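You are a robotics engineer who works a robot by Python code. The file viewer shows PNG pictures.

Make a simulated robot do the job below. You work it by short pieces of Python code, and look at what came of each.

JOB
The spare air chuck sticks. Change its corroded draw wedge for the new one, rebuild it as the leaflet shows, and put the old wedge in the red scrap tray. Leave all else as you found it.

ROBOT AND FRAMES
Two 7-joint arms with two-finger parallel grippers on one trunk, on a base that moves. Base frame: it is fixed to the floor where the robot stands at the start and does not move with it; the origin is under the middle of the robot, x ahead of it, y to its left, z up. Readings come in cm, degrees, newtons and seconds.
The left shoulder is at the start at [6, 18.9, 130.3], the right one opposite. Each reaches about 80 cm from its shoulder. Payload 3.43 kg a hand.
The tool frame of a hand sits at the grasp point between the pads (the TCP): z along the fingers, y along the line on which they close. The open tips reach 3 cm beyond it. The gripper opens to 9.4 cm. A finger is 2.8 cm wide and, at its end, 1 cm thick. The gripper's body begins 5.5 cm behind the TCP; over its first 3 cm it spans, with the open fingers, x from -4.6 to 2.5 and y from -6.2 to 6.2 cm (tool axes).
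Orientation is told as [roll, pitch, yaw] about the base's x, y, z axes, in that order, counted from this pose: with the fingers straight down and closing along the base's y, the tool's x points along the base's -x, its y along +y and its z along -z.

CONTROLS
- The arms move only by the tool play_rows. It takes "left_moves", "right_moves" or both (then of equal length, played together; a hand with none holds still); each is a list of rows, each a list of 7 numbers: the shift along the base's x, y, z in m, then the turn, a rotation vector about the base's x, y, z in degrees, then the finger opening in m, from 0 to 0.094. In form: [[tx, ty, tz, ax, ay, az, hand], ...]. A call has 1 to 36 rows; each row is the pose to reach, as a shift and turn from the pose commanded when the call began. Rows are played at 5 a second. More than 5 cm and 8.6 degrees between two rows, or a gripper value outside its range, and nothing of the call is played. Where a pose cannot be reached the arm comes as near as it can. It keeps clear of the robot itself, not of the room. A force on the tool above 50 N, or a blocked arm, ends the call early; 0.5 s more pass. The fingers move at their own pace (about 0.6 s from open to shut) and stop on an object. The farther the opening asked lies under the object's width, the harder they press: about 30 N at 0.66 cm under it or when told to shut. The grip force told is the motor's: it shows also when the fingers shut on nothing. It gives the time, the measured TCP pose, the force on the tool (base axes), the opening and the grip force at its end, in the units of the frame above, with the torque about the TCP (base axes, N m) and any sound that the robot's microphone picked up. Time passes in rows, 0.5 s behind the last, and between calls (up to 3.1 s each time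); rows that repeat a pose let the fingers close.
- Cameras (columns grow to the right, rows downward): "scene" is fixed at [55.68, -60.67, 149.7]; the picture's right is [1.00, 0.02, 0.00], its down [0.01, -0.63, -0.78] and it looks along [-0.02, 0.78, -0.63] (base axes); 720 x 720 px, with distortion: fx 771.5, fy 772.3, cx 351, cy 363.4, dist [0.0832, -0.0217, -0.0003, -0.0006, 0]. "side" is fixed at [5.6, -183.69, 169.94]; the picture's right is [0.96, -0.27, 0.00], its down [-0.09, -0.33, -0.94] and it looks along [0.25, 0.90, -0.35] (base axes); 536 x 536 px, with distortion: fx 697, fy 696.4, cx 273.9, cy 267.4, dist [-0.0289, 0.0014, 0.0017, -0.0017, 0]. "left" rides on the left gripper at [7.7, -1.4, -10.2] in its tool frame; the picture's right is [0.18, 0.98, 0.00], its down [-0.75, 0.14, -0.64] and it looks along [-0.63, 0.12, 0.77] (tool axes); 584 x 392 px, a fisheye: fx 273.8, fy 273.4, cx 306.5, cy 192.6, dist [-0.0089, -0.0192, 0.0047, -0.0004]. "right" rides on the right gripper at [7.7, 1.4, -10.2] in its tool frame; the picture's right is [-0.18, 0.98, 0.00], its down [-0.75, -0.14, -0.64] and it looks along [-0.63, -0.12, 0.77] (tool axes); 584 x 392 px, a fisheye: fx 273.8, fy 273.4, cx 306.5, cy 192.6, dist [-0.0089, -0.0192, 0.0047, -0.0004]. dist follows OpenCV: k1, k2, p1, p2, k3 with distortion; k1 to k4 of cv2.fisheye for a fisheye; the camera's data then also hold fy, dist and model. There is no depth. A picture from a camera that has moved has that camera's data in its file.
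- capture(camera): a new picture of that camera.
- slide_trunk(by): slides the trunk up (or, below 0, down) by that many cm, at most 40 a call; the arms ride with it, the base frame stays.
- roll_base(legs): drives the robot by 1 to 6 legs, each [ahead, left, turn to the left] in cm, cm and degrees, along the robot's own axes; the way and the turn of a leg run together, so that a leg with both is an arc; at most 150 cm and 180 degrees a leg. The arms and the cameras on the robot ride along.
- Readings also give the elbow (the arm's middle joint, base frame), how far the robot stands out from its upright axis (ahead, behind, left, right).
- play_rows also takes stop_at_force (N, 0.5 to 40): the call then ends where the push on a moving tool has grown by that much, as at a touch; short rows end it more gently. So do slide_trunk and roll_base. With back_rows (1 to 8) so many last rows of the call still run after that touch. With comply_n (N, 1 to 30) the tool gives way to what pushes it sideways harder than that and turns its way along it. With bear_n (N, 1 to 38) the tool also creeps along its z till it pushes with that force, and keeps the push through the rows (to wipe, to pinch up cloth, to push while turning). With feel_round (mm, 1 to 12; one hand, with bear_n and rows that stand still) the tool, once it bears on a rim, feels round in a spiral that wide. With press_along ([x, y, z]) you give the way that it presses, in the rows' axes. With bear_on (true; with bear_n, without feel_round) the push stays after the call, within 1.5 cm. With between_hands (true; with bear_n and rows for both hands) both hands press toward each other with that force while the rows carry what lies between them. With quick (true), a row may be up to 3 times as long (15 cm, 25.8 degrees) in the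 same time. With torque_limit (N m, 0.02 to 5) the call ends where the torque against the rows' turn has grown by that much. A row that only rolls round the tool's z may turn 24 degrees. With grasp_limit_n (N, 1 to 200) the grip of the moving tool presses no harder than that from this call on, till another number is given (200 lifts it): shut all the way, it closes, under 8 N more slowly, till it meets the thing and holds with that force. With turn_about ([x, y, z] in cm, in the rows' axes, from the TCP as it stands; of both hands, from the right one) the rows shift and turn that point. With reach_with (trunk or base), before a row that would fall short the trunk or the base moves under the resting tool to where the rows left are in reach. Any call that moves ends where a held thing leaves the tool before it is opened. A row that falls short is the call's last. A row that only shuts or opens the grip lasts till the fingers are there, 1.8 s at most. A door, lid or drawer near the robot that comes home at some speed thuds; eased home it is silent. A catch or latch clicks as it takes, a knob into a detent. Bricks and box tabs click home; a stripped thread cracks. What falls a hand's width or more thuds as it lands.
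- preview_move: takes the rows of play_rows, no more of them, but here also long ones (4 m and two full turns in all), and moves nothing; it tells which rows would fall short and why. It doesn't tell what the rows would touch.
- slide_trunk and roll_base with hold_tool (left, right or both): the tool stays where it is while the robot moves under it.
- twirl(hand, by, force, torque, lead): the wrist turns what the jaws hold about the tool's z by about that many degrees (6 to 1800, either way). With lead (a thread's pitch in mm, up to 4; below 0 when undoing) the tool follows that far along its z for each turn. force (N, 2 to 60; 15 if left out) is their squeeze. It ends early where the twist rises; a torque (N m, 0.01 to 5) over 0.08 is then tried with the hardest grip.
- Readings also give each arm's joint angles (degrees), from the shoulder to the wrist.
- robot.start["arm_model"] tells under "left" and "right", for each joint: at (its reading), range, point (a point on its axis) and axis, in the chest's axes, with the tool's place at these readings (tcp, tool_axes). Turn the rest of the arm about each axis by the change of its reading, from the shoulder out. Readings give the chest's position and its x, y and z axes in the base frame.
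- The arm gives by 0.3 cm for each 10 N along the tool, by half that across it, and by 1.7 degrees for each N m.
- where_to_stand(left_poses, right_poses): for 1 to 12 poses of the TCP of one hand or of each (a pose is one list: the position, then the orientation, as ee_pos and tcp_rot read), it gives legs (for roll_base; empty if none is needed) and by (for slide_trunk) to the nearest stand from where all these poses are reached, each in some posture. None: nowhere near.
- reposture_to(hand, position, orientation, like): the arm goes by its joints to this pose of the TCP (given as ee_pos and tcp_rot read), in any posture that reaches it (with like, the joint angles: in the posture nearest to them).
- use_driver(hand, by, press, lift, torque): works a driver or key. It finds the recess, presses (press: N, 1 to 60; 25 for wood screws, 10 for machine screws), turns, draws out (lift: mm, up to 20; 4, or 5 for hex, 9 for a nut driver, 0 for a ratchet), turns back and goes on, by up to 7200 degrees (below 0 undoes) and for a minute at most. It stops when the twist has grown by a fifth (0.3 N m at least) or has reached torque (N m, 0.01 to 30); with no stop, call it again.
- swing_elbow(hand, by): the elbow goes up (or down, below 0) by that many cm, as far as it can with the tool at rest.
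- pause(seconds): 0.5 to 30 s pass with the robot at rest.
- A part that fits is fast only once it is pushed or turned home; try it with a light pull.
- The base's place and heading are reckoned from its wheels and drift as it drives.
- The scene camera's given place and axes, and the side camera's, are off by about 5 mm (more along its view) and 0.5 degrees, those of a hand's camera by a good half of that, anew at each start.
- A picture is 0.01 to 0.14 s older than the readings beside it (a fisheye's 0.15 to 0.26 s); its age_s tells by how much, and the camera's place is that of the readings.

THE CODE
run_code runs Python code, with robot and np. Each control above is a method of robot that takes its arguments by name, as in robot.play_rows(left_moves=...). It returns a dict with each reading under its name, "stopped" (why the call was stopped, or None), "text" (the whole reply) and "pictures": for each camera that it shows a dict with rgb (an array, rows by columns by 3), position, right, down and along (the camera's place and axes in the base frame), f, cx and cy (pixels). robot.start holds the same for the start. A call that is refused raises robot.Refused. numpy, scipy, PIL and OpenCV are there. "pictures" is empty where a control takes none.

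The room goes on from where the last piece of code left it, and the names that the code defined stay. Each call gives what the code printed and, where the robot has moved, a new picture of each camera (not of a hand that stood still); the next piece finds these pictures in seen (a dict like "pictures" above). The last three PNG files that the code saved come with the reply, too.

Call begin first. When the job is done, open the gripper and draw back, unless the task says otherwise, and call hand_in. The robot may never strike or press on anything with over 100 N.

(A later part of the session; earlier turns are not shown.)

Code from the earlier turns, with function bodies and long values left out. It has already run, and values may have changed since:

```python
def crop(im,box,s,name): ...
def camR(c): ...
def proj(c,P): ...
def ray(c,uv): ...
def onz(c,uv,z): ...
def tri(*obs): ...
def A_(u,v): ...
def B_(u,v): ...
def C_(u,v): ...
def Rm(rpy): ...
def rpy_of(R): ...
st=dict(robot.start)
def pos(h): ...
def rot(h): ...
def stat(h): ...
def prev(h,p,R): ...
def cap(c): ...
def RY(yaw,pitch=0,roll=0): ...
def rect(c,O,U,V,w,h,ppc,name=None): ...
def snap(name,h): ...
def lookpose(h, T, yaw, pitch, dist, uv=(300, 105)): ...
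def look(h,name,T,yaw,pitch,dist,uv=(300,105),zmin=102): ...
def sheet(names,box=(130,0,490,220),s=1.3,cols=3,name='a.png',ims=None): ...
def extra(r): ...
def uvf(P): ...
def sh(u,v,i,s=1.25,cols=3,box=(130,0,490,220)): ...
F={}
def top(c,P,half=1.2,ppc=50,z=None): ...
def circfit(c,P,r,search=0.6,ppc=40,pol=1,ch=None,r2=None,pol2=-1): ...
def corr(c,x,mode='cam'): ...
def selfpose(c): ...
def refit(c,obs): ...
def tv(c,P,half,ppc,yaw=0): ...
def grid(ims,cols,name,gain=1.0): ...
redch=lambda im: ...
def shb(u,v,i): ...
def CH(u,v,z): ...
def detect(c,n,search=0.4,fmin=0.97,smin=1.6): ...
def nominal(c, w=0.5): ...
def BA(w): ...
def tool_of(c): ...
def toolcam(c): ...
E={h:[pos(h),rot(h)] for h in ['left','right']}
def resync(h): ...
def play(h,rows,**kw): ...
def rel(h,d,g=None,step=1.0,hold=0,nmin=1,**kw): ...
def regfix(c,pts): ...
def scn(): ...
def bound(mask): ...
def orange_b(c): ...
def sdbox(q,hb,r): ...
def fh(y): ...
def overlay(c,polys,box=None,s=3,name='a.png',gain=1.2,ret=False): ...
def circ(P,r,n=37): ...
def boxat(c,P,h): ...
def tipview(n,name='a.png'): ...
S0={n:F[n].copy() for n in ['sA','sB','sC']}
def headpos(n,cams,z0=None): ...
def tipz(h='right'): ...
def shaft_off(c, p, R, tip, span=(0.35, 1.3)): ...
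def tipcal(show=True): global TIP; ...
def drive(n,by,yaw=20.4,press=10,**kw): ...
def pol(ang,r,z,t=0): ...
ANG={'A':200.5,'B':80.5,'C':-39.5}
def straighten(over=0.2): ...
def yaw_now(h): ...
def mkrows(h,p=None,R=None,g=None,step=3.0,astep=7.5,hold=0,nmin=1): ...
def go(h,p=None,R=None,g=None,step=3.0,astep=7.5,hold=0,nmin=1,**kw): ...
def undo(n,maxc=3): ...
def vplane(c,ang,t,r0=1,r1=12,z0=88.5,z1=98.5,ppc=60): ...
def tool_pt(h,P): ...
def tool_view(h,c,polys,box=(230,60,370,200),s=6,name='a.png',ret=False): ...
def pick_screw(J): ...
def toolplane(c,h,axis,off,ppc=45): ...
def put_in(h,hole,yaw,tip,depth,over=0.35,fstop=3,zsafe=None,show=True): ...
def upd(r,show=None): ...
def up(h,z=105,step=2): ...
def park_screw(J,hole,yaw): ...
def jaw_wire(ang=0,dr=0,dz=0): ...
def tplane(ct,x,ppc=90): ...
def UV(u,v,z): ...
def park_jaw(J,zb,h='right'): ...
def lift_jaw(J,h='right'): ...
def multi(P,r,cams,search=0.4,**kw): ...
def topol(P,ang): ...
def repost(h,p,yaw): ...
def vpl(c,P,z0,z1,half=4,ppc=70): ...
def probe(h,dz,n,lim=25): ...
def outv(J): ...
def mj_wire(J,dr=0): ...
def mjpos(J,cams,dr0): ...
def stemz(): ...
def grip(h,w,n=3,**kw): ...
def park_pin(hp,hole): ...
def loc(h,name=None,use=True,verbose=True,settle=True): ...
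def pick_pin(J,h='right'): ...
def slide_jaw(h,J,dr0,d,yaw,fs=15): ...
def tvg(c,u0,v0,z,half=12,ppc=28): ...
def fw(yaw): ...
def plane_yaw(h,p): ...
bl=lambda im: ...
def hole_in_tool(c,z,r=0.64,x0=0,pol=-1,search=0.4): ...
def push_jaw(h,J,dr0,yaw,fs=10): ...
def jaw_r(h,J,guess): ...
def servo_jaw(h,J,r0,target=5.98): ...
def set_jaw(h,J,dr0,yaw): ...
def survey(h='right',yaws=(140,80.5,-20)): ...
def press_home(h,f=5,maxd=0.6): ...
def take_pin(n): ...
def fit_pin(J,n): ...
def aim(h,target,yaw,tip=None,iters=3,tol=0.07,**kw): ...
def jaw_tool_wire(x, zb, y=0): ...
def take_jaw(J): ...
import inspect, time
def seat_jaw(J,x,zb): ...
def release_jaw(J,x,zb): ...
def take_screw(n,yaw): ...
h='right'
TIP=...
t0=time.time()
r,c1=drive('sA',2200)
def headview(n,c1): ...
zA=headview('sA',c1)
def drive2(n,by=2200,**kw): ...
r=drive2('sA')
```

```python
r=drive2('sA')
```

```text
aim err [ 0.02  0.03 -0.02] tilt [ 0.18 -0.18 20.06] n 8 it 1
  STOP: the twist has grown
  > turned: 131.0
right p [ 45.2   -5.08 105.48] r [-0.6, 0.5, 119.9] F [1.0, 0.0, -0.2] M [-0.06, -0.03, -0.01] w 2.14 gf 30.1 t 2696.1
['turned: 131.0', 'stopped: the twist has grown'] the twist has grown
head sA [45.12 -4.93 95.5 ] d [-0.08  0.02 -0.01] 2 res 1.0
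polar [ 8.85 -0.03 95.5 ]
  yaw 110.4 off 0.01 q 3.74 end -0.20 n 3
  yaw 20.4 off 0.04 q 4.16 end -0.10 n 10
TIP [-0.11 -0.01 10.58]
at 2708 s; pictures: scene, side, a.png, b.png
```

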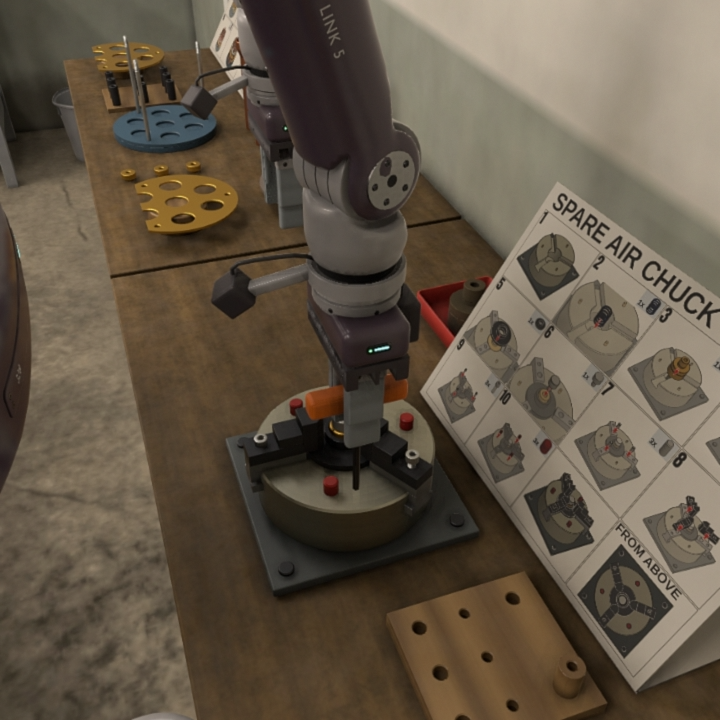

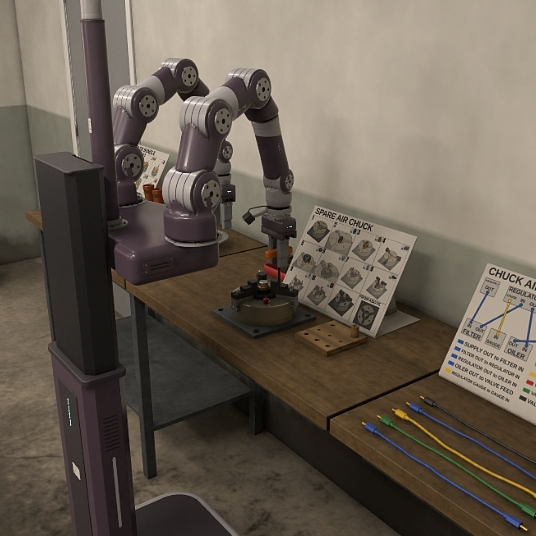

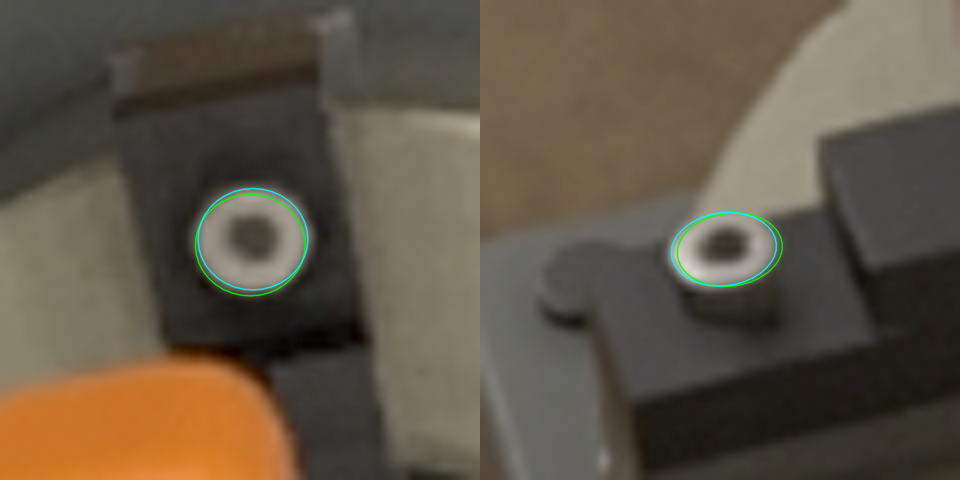

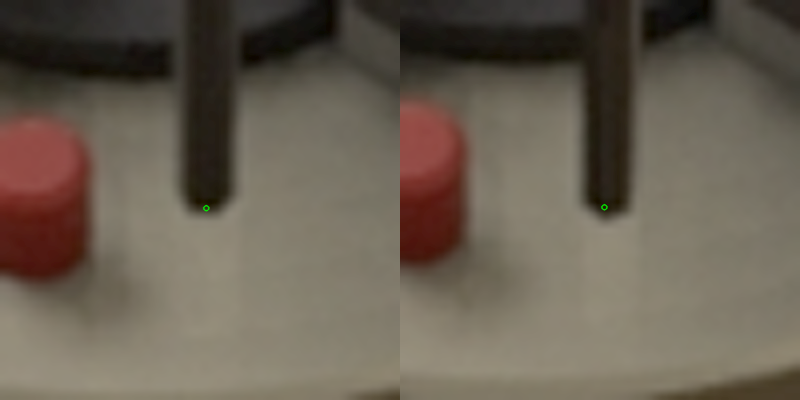

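```python
r=drive2('sB')
```

```text
aim err [-0.    0.05 -0.08] tilt [-0.24  0.02 20.43] n 11 it 1
  > turned: 777.0
right p [ 54.64   6.79 106.53] r [-0.2, 0.1, -72.3] F [0.4, -0.2, 0.0] M [0.01, 0.02, 0.0] w 2.14 gf 29.9 t 2775.3
['turned: 777.0'] None
head sB [54.82  6.84 95.82] d [-0.06  0.02  0.37] 2 res 0.7
polar [ 8.81  0.05 95.82]
  yaw 110.4 off -0.01 q 4.06 end -0.13 n 3
  yaw 20.4 off -0.01 q 4.30 end -0.13 n 10
TIP [-0.1   0.01 10.58]
at 2788 s; pictures: scene, side, a.png, b.png
```

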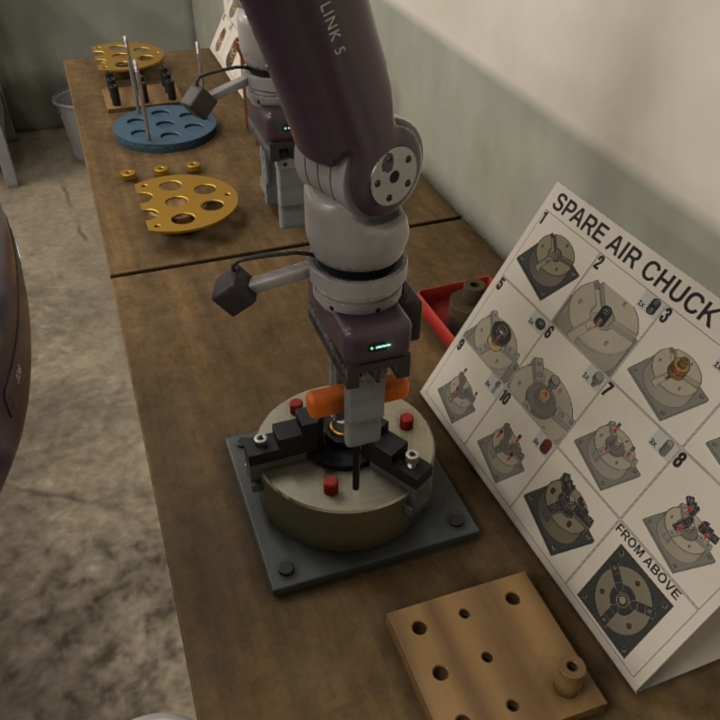

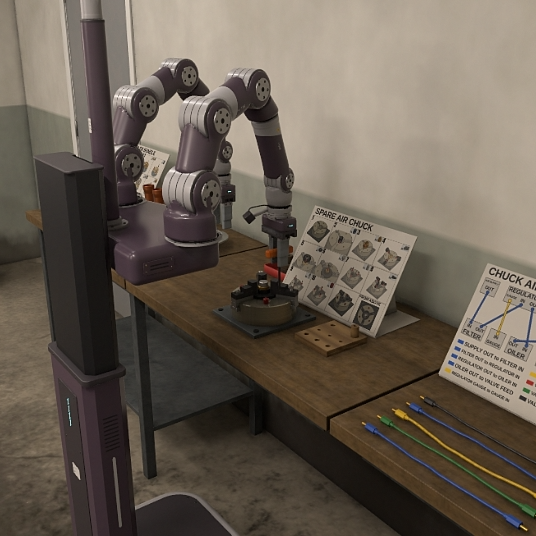

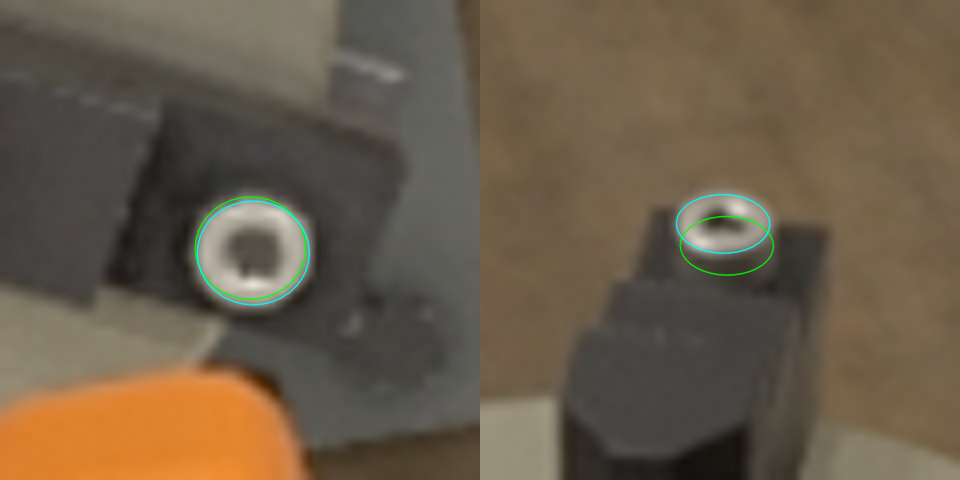

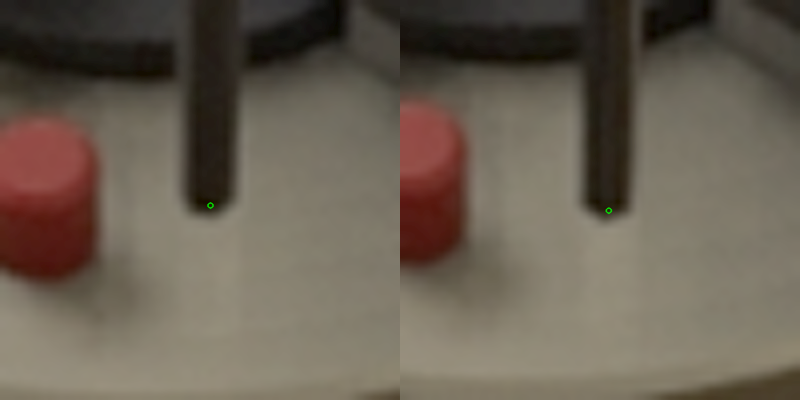

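```python
r=drive2('sB')
```

```text
aim err [ 0.01  0.02 -0.01] tilt [-0.22  0.01 20.59] n 11 it 2
  > turned: 729.0
right p [ 54.85   6.89 106.19] r [-0.3, 0.0, -61.0] F [0.2, 0.4, -0.3] M [-0.01, 0.0, -0.02] w 2.14 gf 30.1 t 2840.6
['turned: 729.0'] None
head sB [54.83  6.81 95.57] d [-0.05 -0.    0.12] 2 res 0.6
polar [ 8.79  0.04 95.57]
  yaw 110.4 off 0.02 q 4.45 end -0.04 n 3
  yaw 20.4 off -0.06 q 4.19 end -0.12 n 10
TIP [-0.04  0.01 10.58]
at 2852 s; pictures: scene, side, a.png, b.png
```

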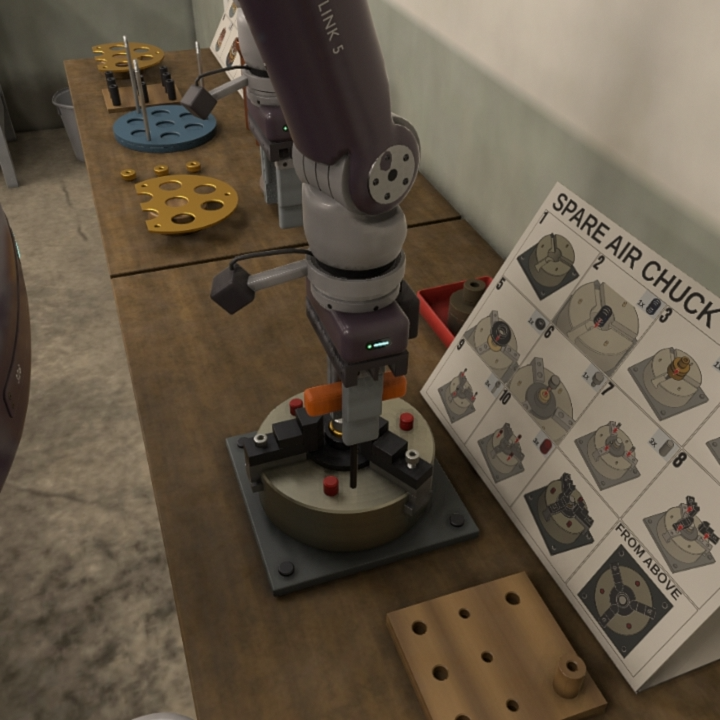

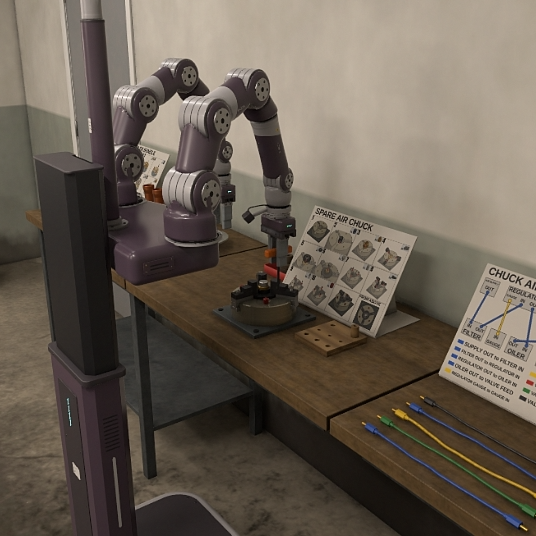

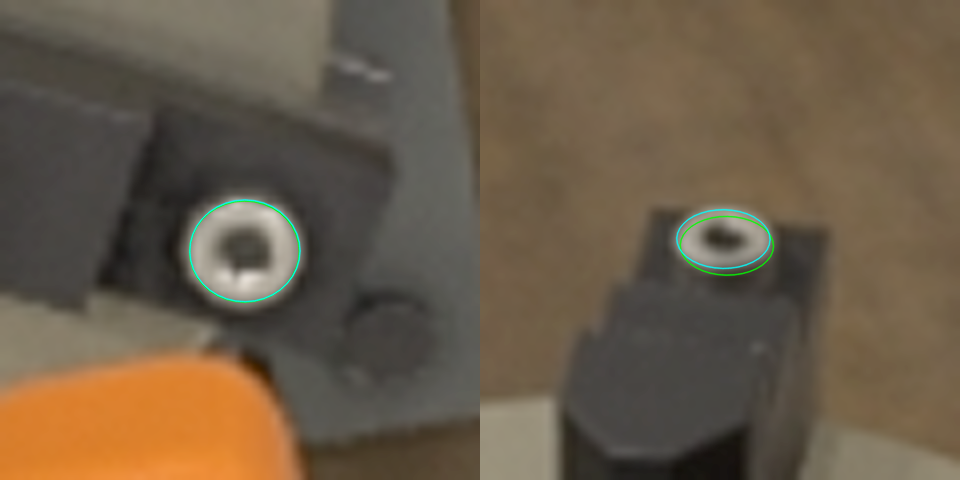

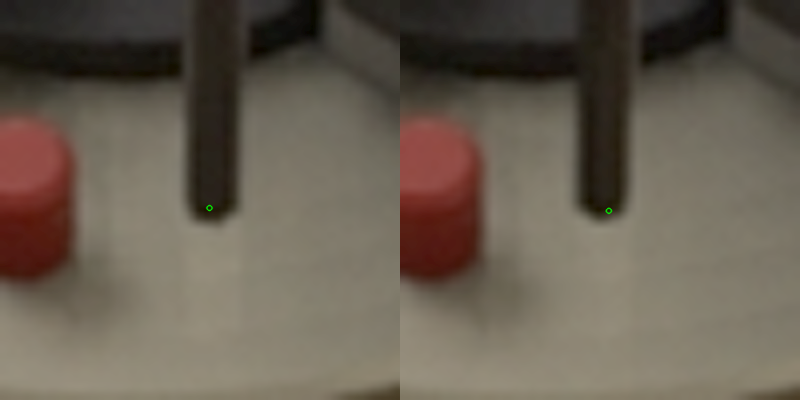

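```python
r=drive2('sB')
```

```text
aim err [-0.03 -0.03 -0.11] tilt [ 0.06 -0.13 20.41] n 11 it 0
  STOP: the twist has grown
  > turned: 116.0
right p [ 54.89   6.91 105.51] r [0.6, 0.7, 141.7] F [0.1, -1.8, -1.4] M [-0.02, 0.05, -0.02] w 2.14 gf 30.2 t 2915.8
['turned: 116.0', 'stopped: the twist has grown'] the twist has grown
head sB [54.89  6.77 95.5 ] d [ 0.01 -0.04  0.05] 2 res 0.5
polar [ 8.76 -0.03 95.5 ]
  yaw 110.4 off -0.04 q 3.67 end -0.23 n 3
  yaw 20.4 off 0.06 q 4.05 end -0.19 n 10
TIP [-0.11  0.03 10.58]
at 2928 s; pictures: scene, side, a.png, b.png
```

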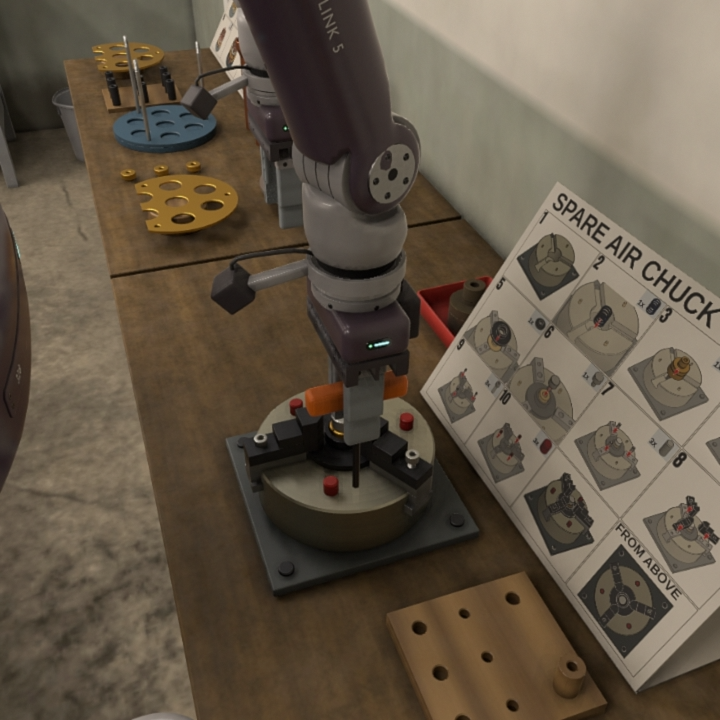

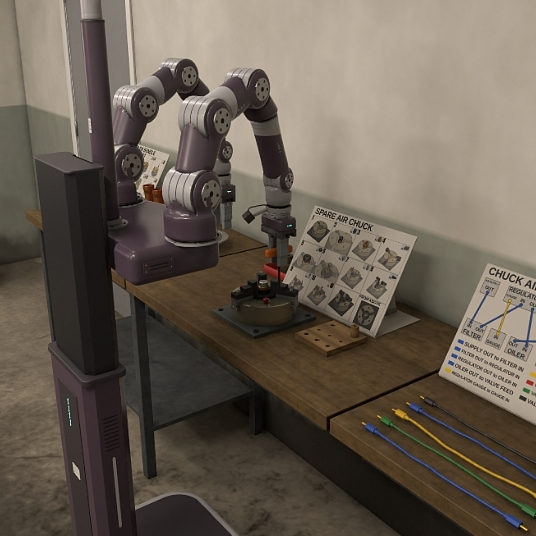

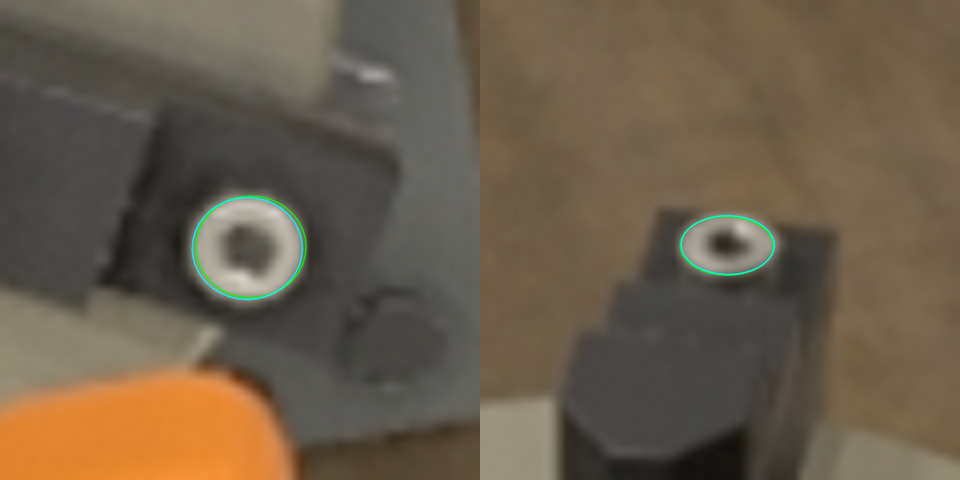

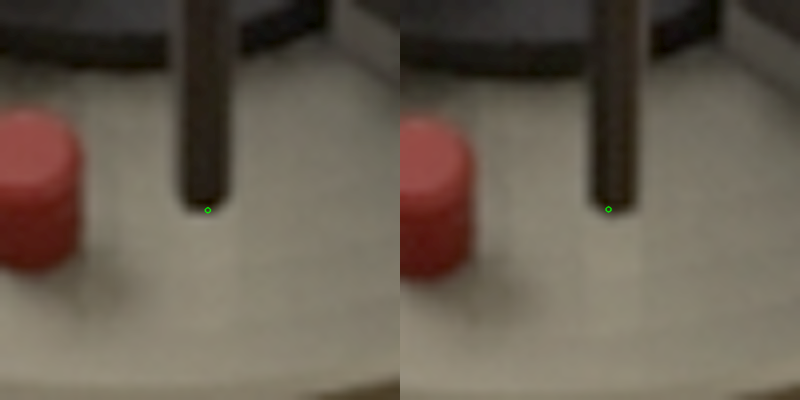

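```python
TIP[2]=10.48
r=drive2('sC')
```

```text
aim err [-0.06 -0.01  0.02] tilt [ 0.1  -0.07 20.53] n 9 it 1
  > turned: 452.0
right p [ 60.02  -7.59 106.68] r [-0.1, 0.8, -99.4] F [0.6, 0.0, -1.2] M [0.02, -0.02, -0.02] w 2.14 gf 29.9 t 2994.4
['turned: 452.0'] None
head sC [60.1  -7.43 95.85] d [-0.12  0.04  0.4 ] 2 res 1.5
polar [ 8.7  -0.05 95.85]
  yaw 110.4 off 0.02 q 3.54 end -0.07 n 3
  yaw 20.4 off -0.01 q 4.10 end 0.00 n 10
TIP [-0.09  0.01 10.48]
at 3007 s; pictures: scene, side, a.png, b.png
```

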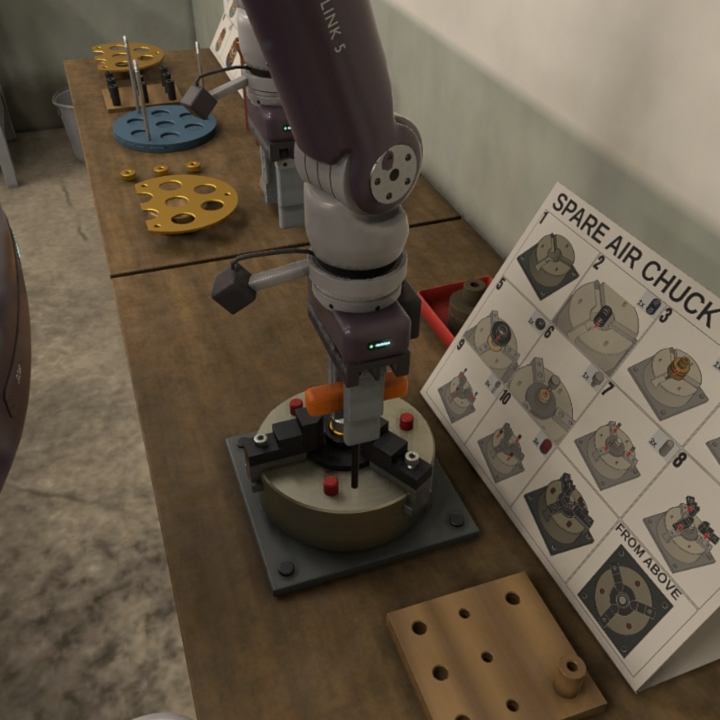

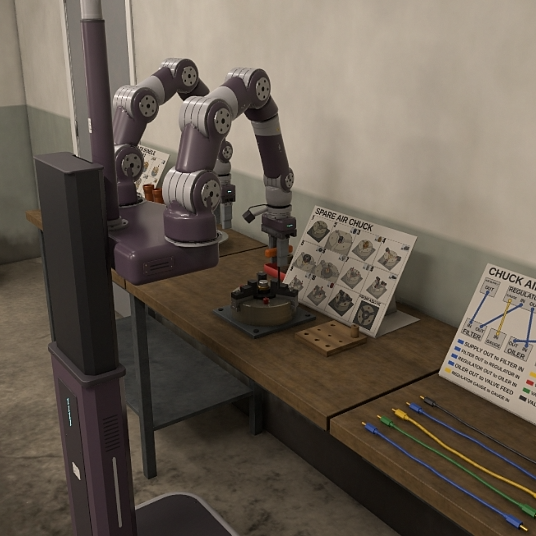

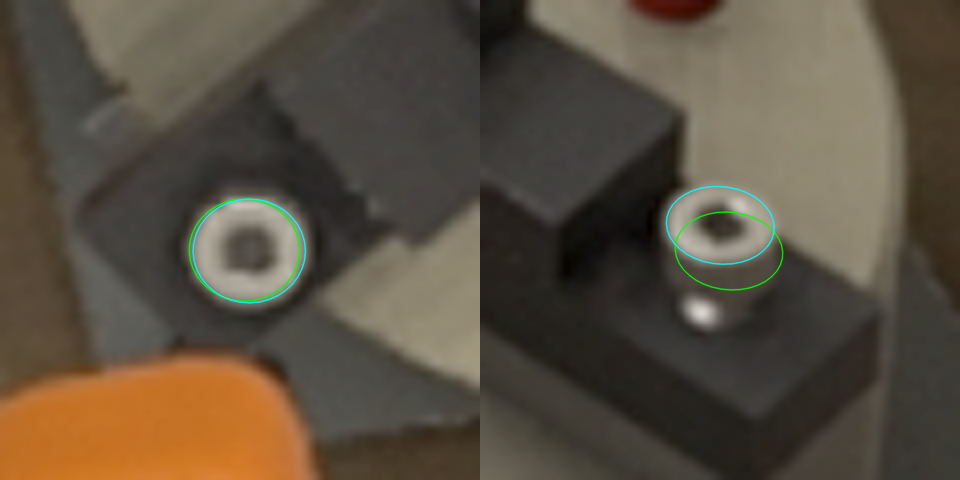

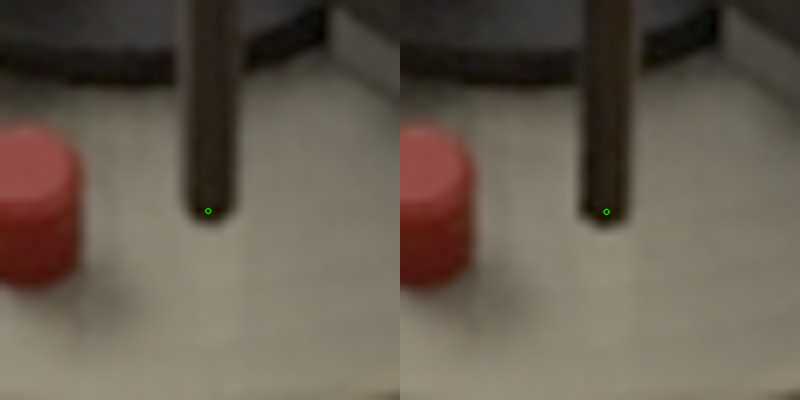

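```python
r=drive2('sC')
```

```text
aim err [ 0.01 -0.05  0.12] tilt [-0.04 -0.19 20.19] n 9 it 1
  > turned: 787.0
right p [ 60.13  -7.54 106.23] r [-0.1, 0.4, -89.3] F [-0.2, -0.6, -0.6] M [0.0, 0.02, 0.03] w 2.14 gf 30.2 t 3065.9
['turned: 787.0'] None
head sC [60.1  -7.44 95.6 ] d [-0.12  0.03  0.15] 2 res 1.4
polar [ 8.71 -0.06 95.6 ]
  yaw 110.4 off 0.03 q 3.76 end -0.10 n 3
  yaw 20.4 off -0.05 q 3.89 end -0.10 n 10
TIP [-0.03 -0.   10.48]
at 3078 s; pictures: scene, side, a.png, b.png
```

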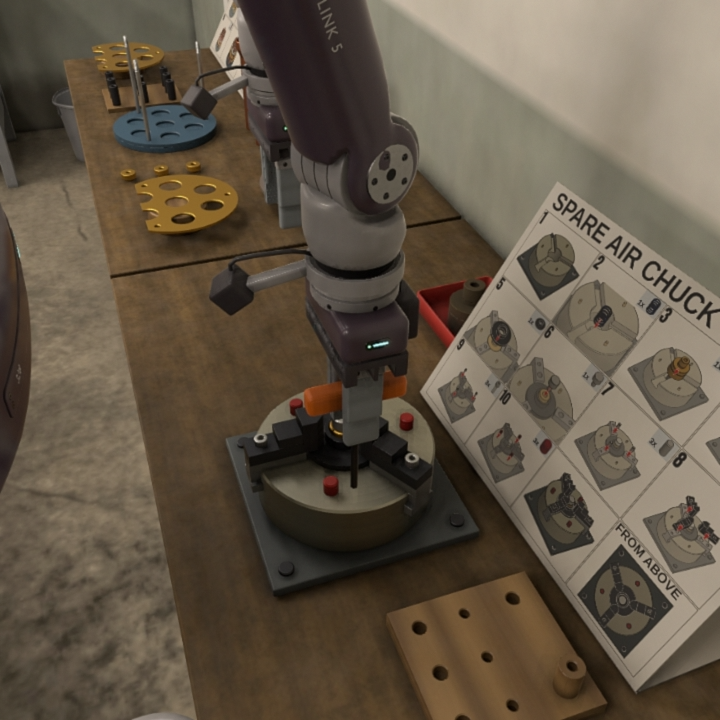

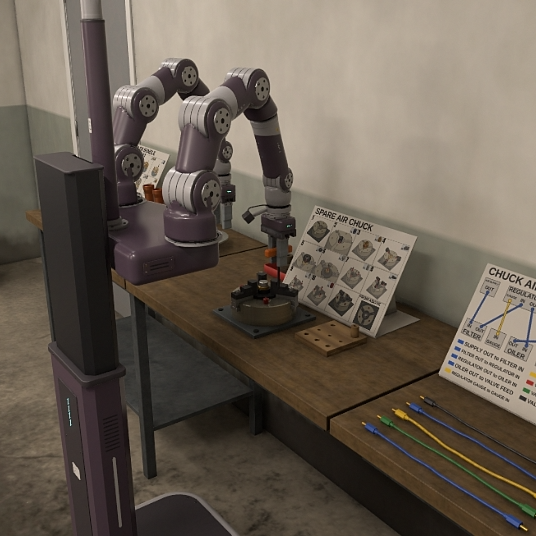

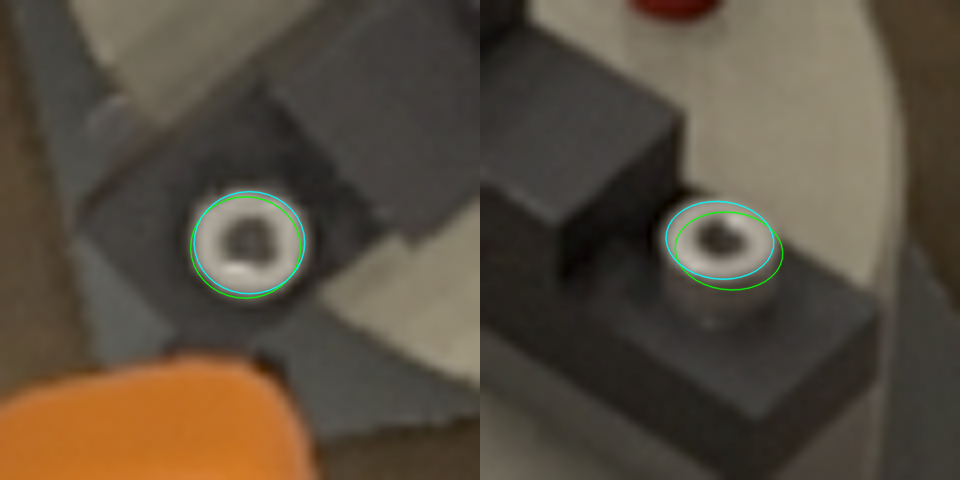

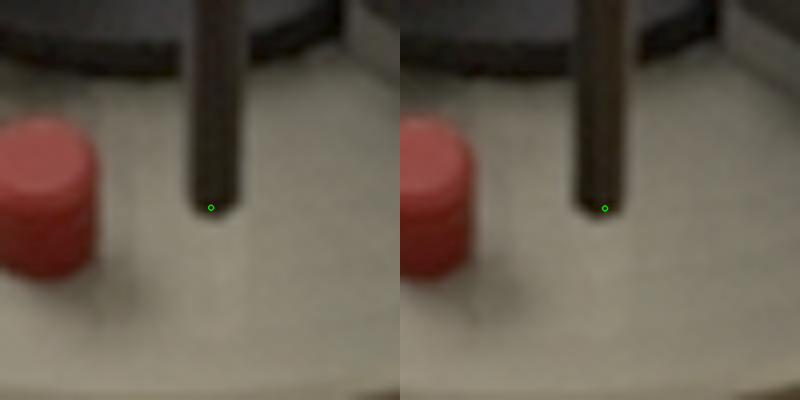

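```python
def drive_in(n,by=2200,yaw=20.4,**kw):
    go('right',[F[n][0],F[n][1],max(E['right'][0][2],110.5)],[0,0,yaw])
    aim('right',F[n]+[0,0,0.5],yaw,TIP,step=1.5,tol=0.06,iters=4)
    r=upd(robot.use_driver(hand='right',by=by,press=10,lift=5,**kw)); stat('right'); resync('right')
    print([l for l in r['text'].split('\n') if not l.startswith(('left_','right_','clock','trunk','robot x','stands','chest'))])
    return r
r=drive_in('sC')
```

```text
aim err [-0.02 -0.02  0.02] tilt [ 0.08  0.26 20.48] n 9 it 2
  STOP: the twist has grown
  > turned: 426.0
right p [ 60.19  -7.44 105.46] r [0.0, -0.1, 126.4] F [0.5, -0.3, 0.1] M [-0.05, 0.05, -0.01] w 2.14 gf 30.1 t 3130.2
['turned: 426.0', 'stopped: the twist has grown']
at 3130 s; pictures: scene, right, side
```

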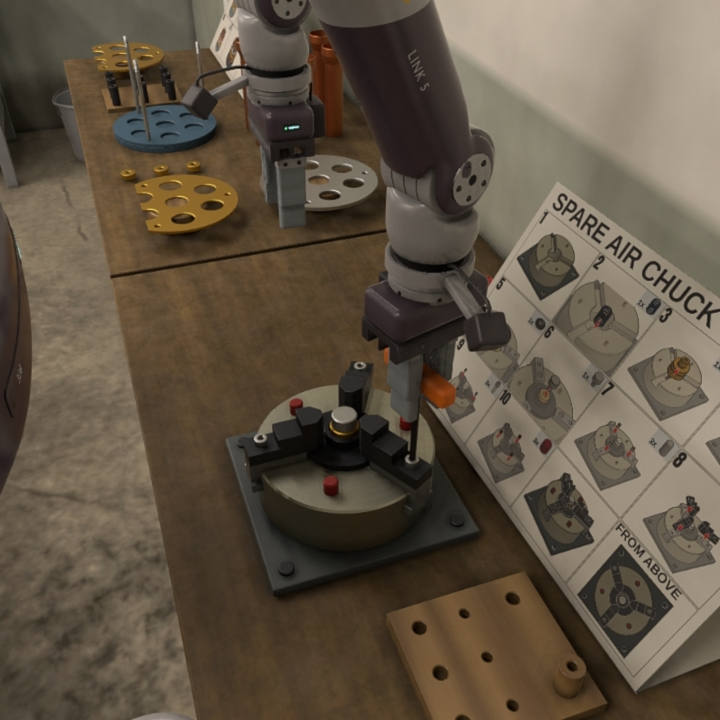

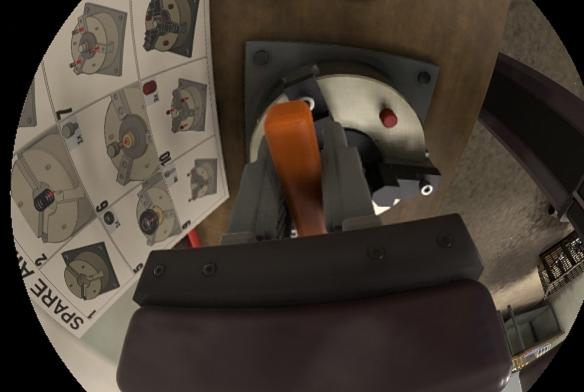

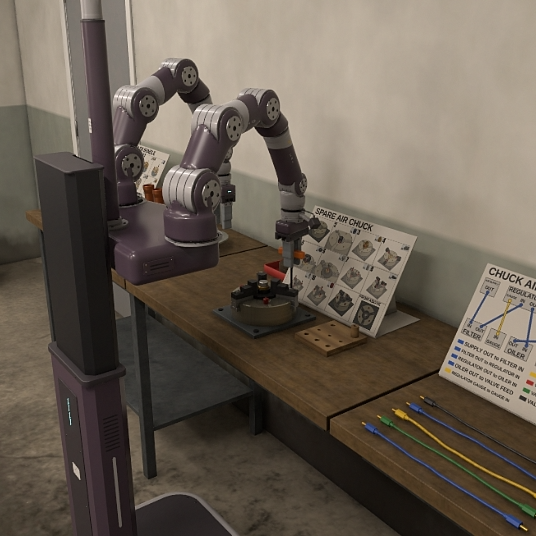

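```python
def feel_tight(Tmax=0.7,maxdeg=45,step=1.5):
    h='right'; tot=0; log=[]
    while tot<maxdeg:
        r=play(h,[[0,0,0,0,0,-step,0]]); tot+=step
        log.append((tot,st['right_tcp_rot'][2],st['right_moment'][2],st['right_grip_width'],st['right_force']))
        print(log[-1], [l for l in r['text'].split('\n') if 'sound' in l or 'heard' in l])
        if abs(st['right_moment'][2])>Tmax or r['stopped']: break
    for k in range(20):
        if st['right_moment'][2]<0.06: break
        r=play(h,[[0,0,0,0,0,step,0]]); tot-=step
        print('back',tot,st['right_tcp_rot'][2],st['right_moment'][2],st['right_grip_width'])
    return tot
feel_tight()
```

```text
(1.5, 124.8, 0.02, 2.14, [-1.9, 0.9, -0.6]) []
(3.0, 123.4, -0.04, 2.14, [-1.0, 0.0, -0.2]) []
(4.5, 122.1, 0.03, 2.14, [-0.7, -1.7, -1.2]) []
(6.0, 120.5, 0.01, 2.14, [-0.7, -0.4, -1.3]) []
(7.5, 119.2, 0.06, 2.14, [-0.9, -0.2, -0.4]) []
(9.0, 118.3, 0.36, 2.14, [1.1, -1.9, -0.7]) []
(10.5, 116.8, 0.38, 2.14, [0.8, -1.1, -0.8]) []
(12.0, 115.3, 0.34, 2.14, [0.8, -1.2, -0.3]) []
(13.5, 113.7, 0.39, 2.14, [1.6, -2.2, -0.2]) []
(15.0, 112.4, 0.36, 2.14, [-0.3, -2.5, -0.8]) []
(16.5, 110.5, 0.4, 2.14, [-1.6, -1.7, -1.2]) []
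(18.0, 109.2, 0.43, 2.14, [0.2, -2.7, 0.6]) []
(19.5, 107.9, 0.43, 2.14, [0.2, -1.9, 2.9]) []
(21.0, 106.1, 0.43, 2.14, [0.8, -0.8, -0.6]) []
(22.5, 104.3, 0.42, 2.15, [1.2, -0.5, -0.4]) []
(24.0, 102.5, 0.43, 2.15, [-0.9, -1.3, -0.8]) []
(25.5, 101.3, 0.46, 2.15, [-0.1, -1.0, 0.8]) []
(27.0, 99.6, 0.45, 2.15, [0.3, -0.7, -0.8]) []
(28.5, 98.3, 0.49, 2.15, [0.1, -0.9, -0.7]) []
(30.0, 96.6, 0.49, 2.15, [-0.1, -0.6, -0.9]) []
(31.5, 94.9, 0.53, 2.15, [-1.2, 1.0, -0.7]) []
(33.0, 93.9, 0.52, 2.15, [-0.8, -0.6, -1.4]) []
(34.5, 92.3, 0.49, 2.15, [-0.8, 0.2, -0.4]) []
(36.0, 90.6, 0.53, 2.15, [-0.6, -0.3, -0.7]) []
(37.5, 88.7, 0.28, 2.15, [-2.0, -1.1, -0.6]) []
(39.0, 87.6, 0.56, 2.15, [-3.2, -2.0, 1.1]) []
(40.5, 86.1, 0.54, 2.15, [-2.0, -2.0, -0.1]) []
(42.0, 84.5, 0.59, 2.15, [-2.6, -1.8, -0.2]) []
(43.5, 83.2, 0.58, 2.15, [-2.4, -0.7, -1.1]) []
(45.0, 81.5, 0.58, 2.15, [-1.7, -1.9, -1.0]) []
back 43.5 82.3 0.16 2.15
back 42.0 83.7 0.01 2.14
at 3147 s; pictures: scene, right, side
```

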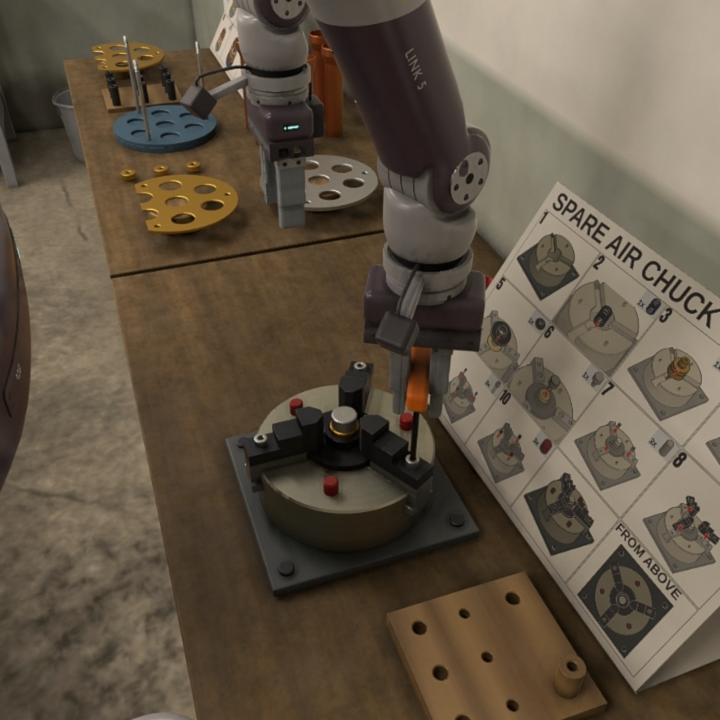

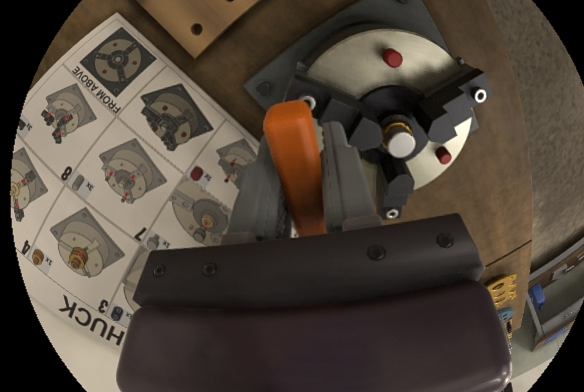

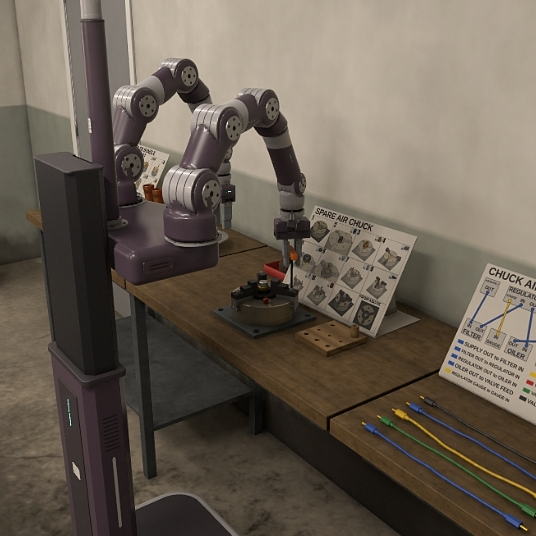

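```python
def key_out(n):
    r=rel('right',[0,0,1.0],step=0.2,stop_at_force=8)
    if r['stopped']: stat('right'); return None
    rel('right',[0,0,3],step=1)
    go('right',[F[n][0],F[n][1],110.5],[0,0,20.4]); c1=loc('right',verbose=False)
    z=headview(n,c1); F[n]=z; print('polar',topol(z,ANG[n[1]])); tipcal(); return z
z=key_out('sC')
if z is not None and abs(TIP[0])<0.33:
    r=drive_in('sA',by=60,torque=0.55)
```

```text
STOP: stopped in row 3 (right hand): t
right p [ 60.17  -7.45 105.51] r [-1.2, 0.1, 83.5] F [-0.4, -0.3, -1.2] M [-0.04, 0.1, 0.11] w 2.14 gf 30.1 t 3147.8
at 3148 s; pictures: scene, side
```

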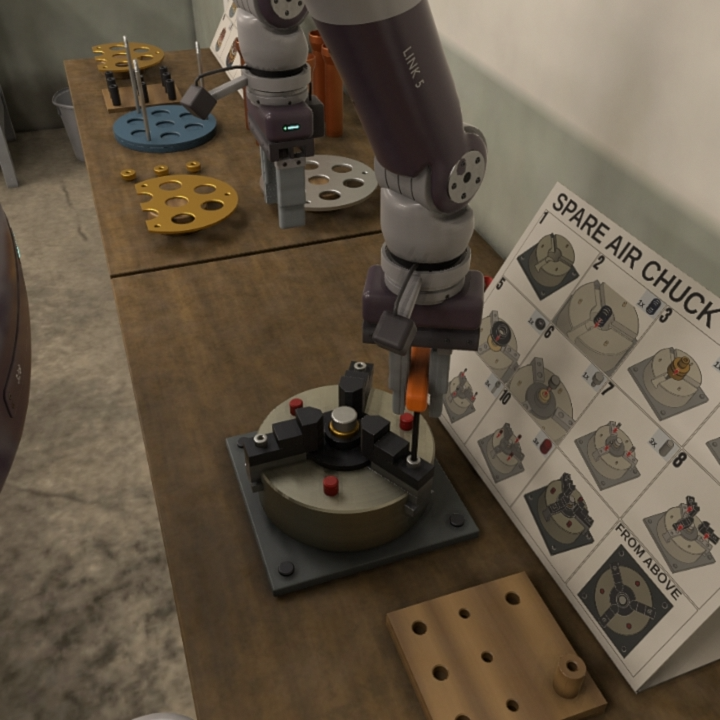

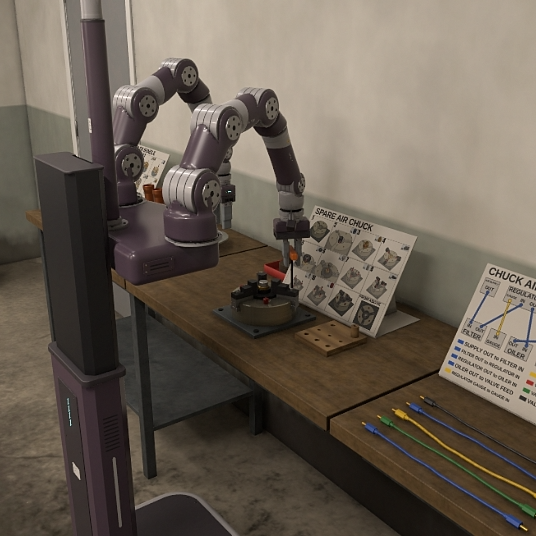

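```python
play(h,[[0,0,0,0,0,1.5,0],[0,0,0,0,0,3.2,0]]); stat(h)
z=key_out('sC')
```

```text
right p [ 60.2   -7.49 105.55] r [-0.6, -0.1, 87.2] F [0.7, -1.4, -1.1] M [-0.07, 0.07, -0.01] w 2.14 gf 30.4 t 3148.6
head sC [60.26 -7.5  95.46] d [ 0.04 -0.04  0.01] 2 res 0.5
polar [ 8.87 -0.01 95.46]
  yaw 110.4 off -0.05 q 3.50 end -0.11 n 2
  yaw 20.4 off -0.01 q 4.07 end -0.20 n 10
TIP [-0.04  0.05 10.48]
at 3161 s; pictures: scene, right, side, a.png, b.png
```

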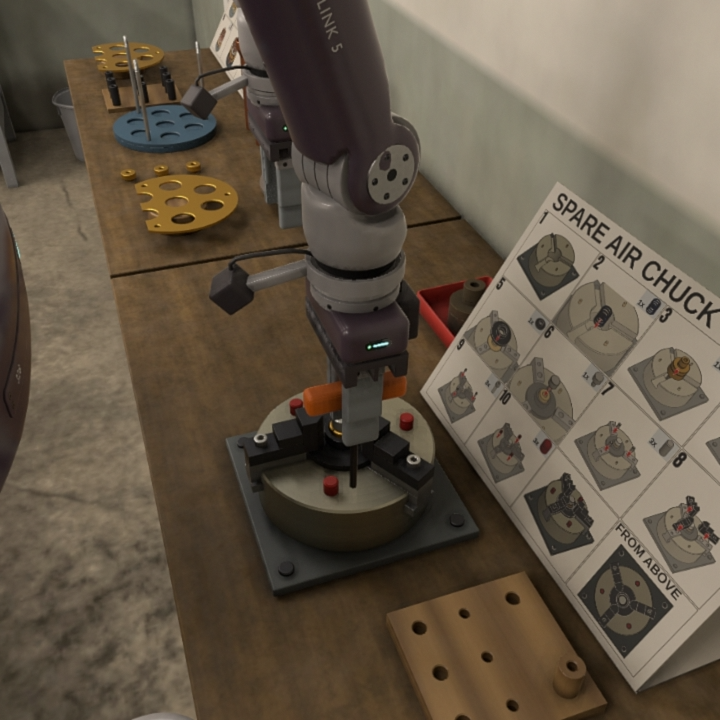

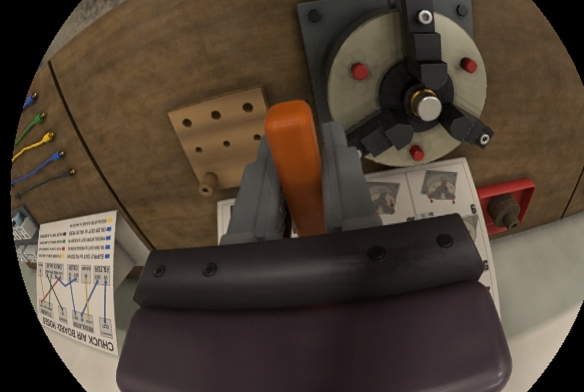

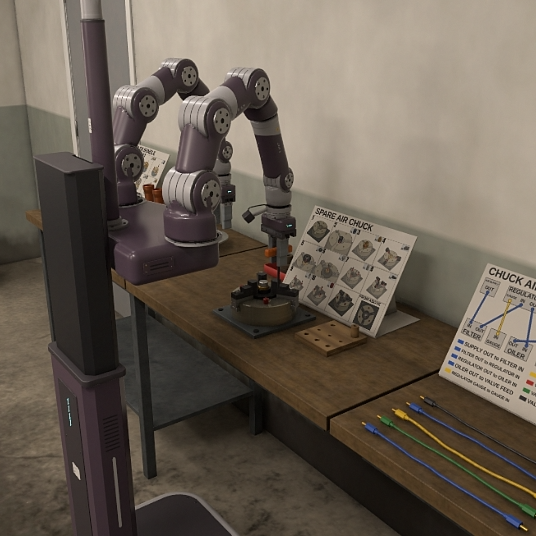

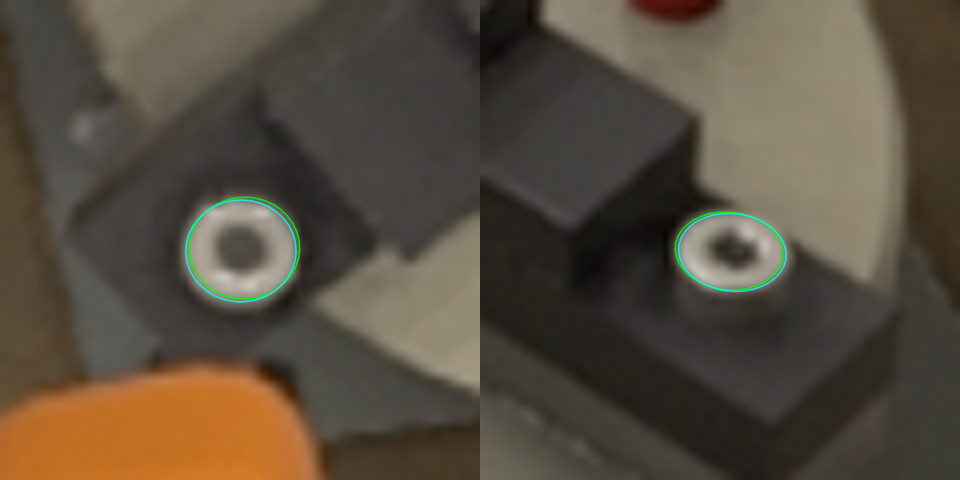

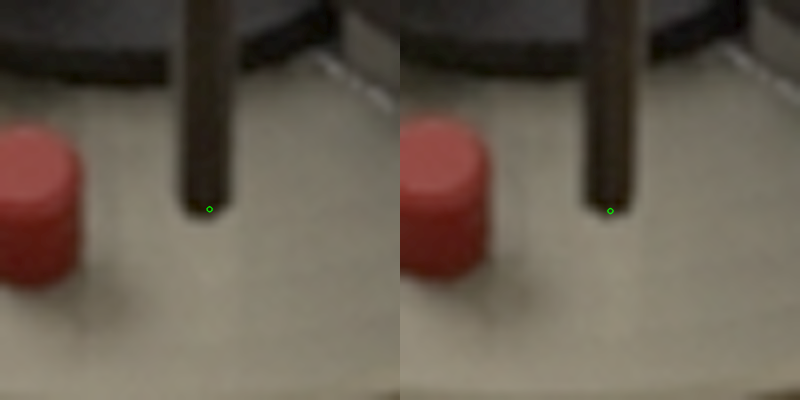

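```python
TIP[2]=10.4
r=drive_in('sA',by=90,torque=0.55)
s=scn(); overlay(s,[circ(F['sA'],0.65)],boxat(s,F['sA'],40),8,'a.png',1.4)
```

```text
aim err [-0.01  0.02  0.13] tilt [ 0.02 -0.21 20.19] n 8 it 1
  STOP: the twist has grown
  > turned: 40.0
right p [ 45.19  -4.92 105.34] r [-0.5, 0.5, 19.7] F [-1.0, -1.0, -0.2] M [-0.05, 0.03, 0.05] w 2.14 gf 31.0 t 3189.2
['turned: 40.0', 'stopped: the twist has grown']
at 3189 s; pictures: scene, right, side, a.png
```

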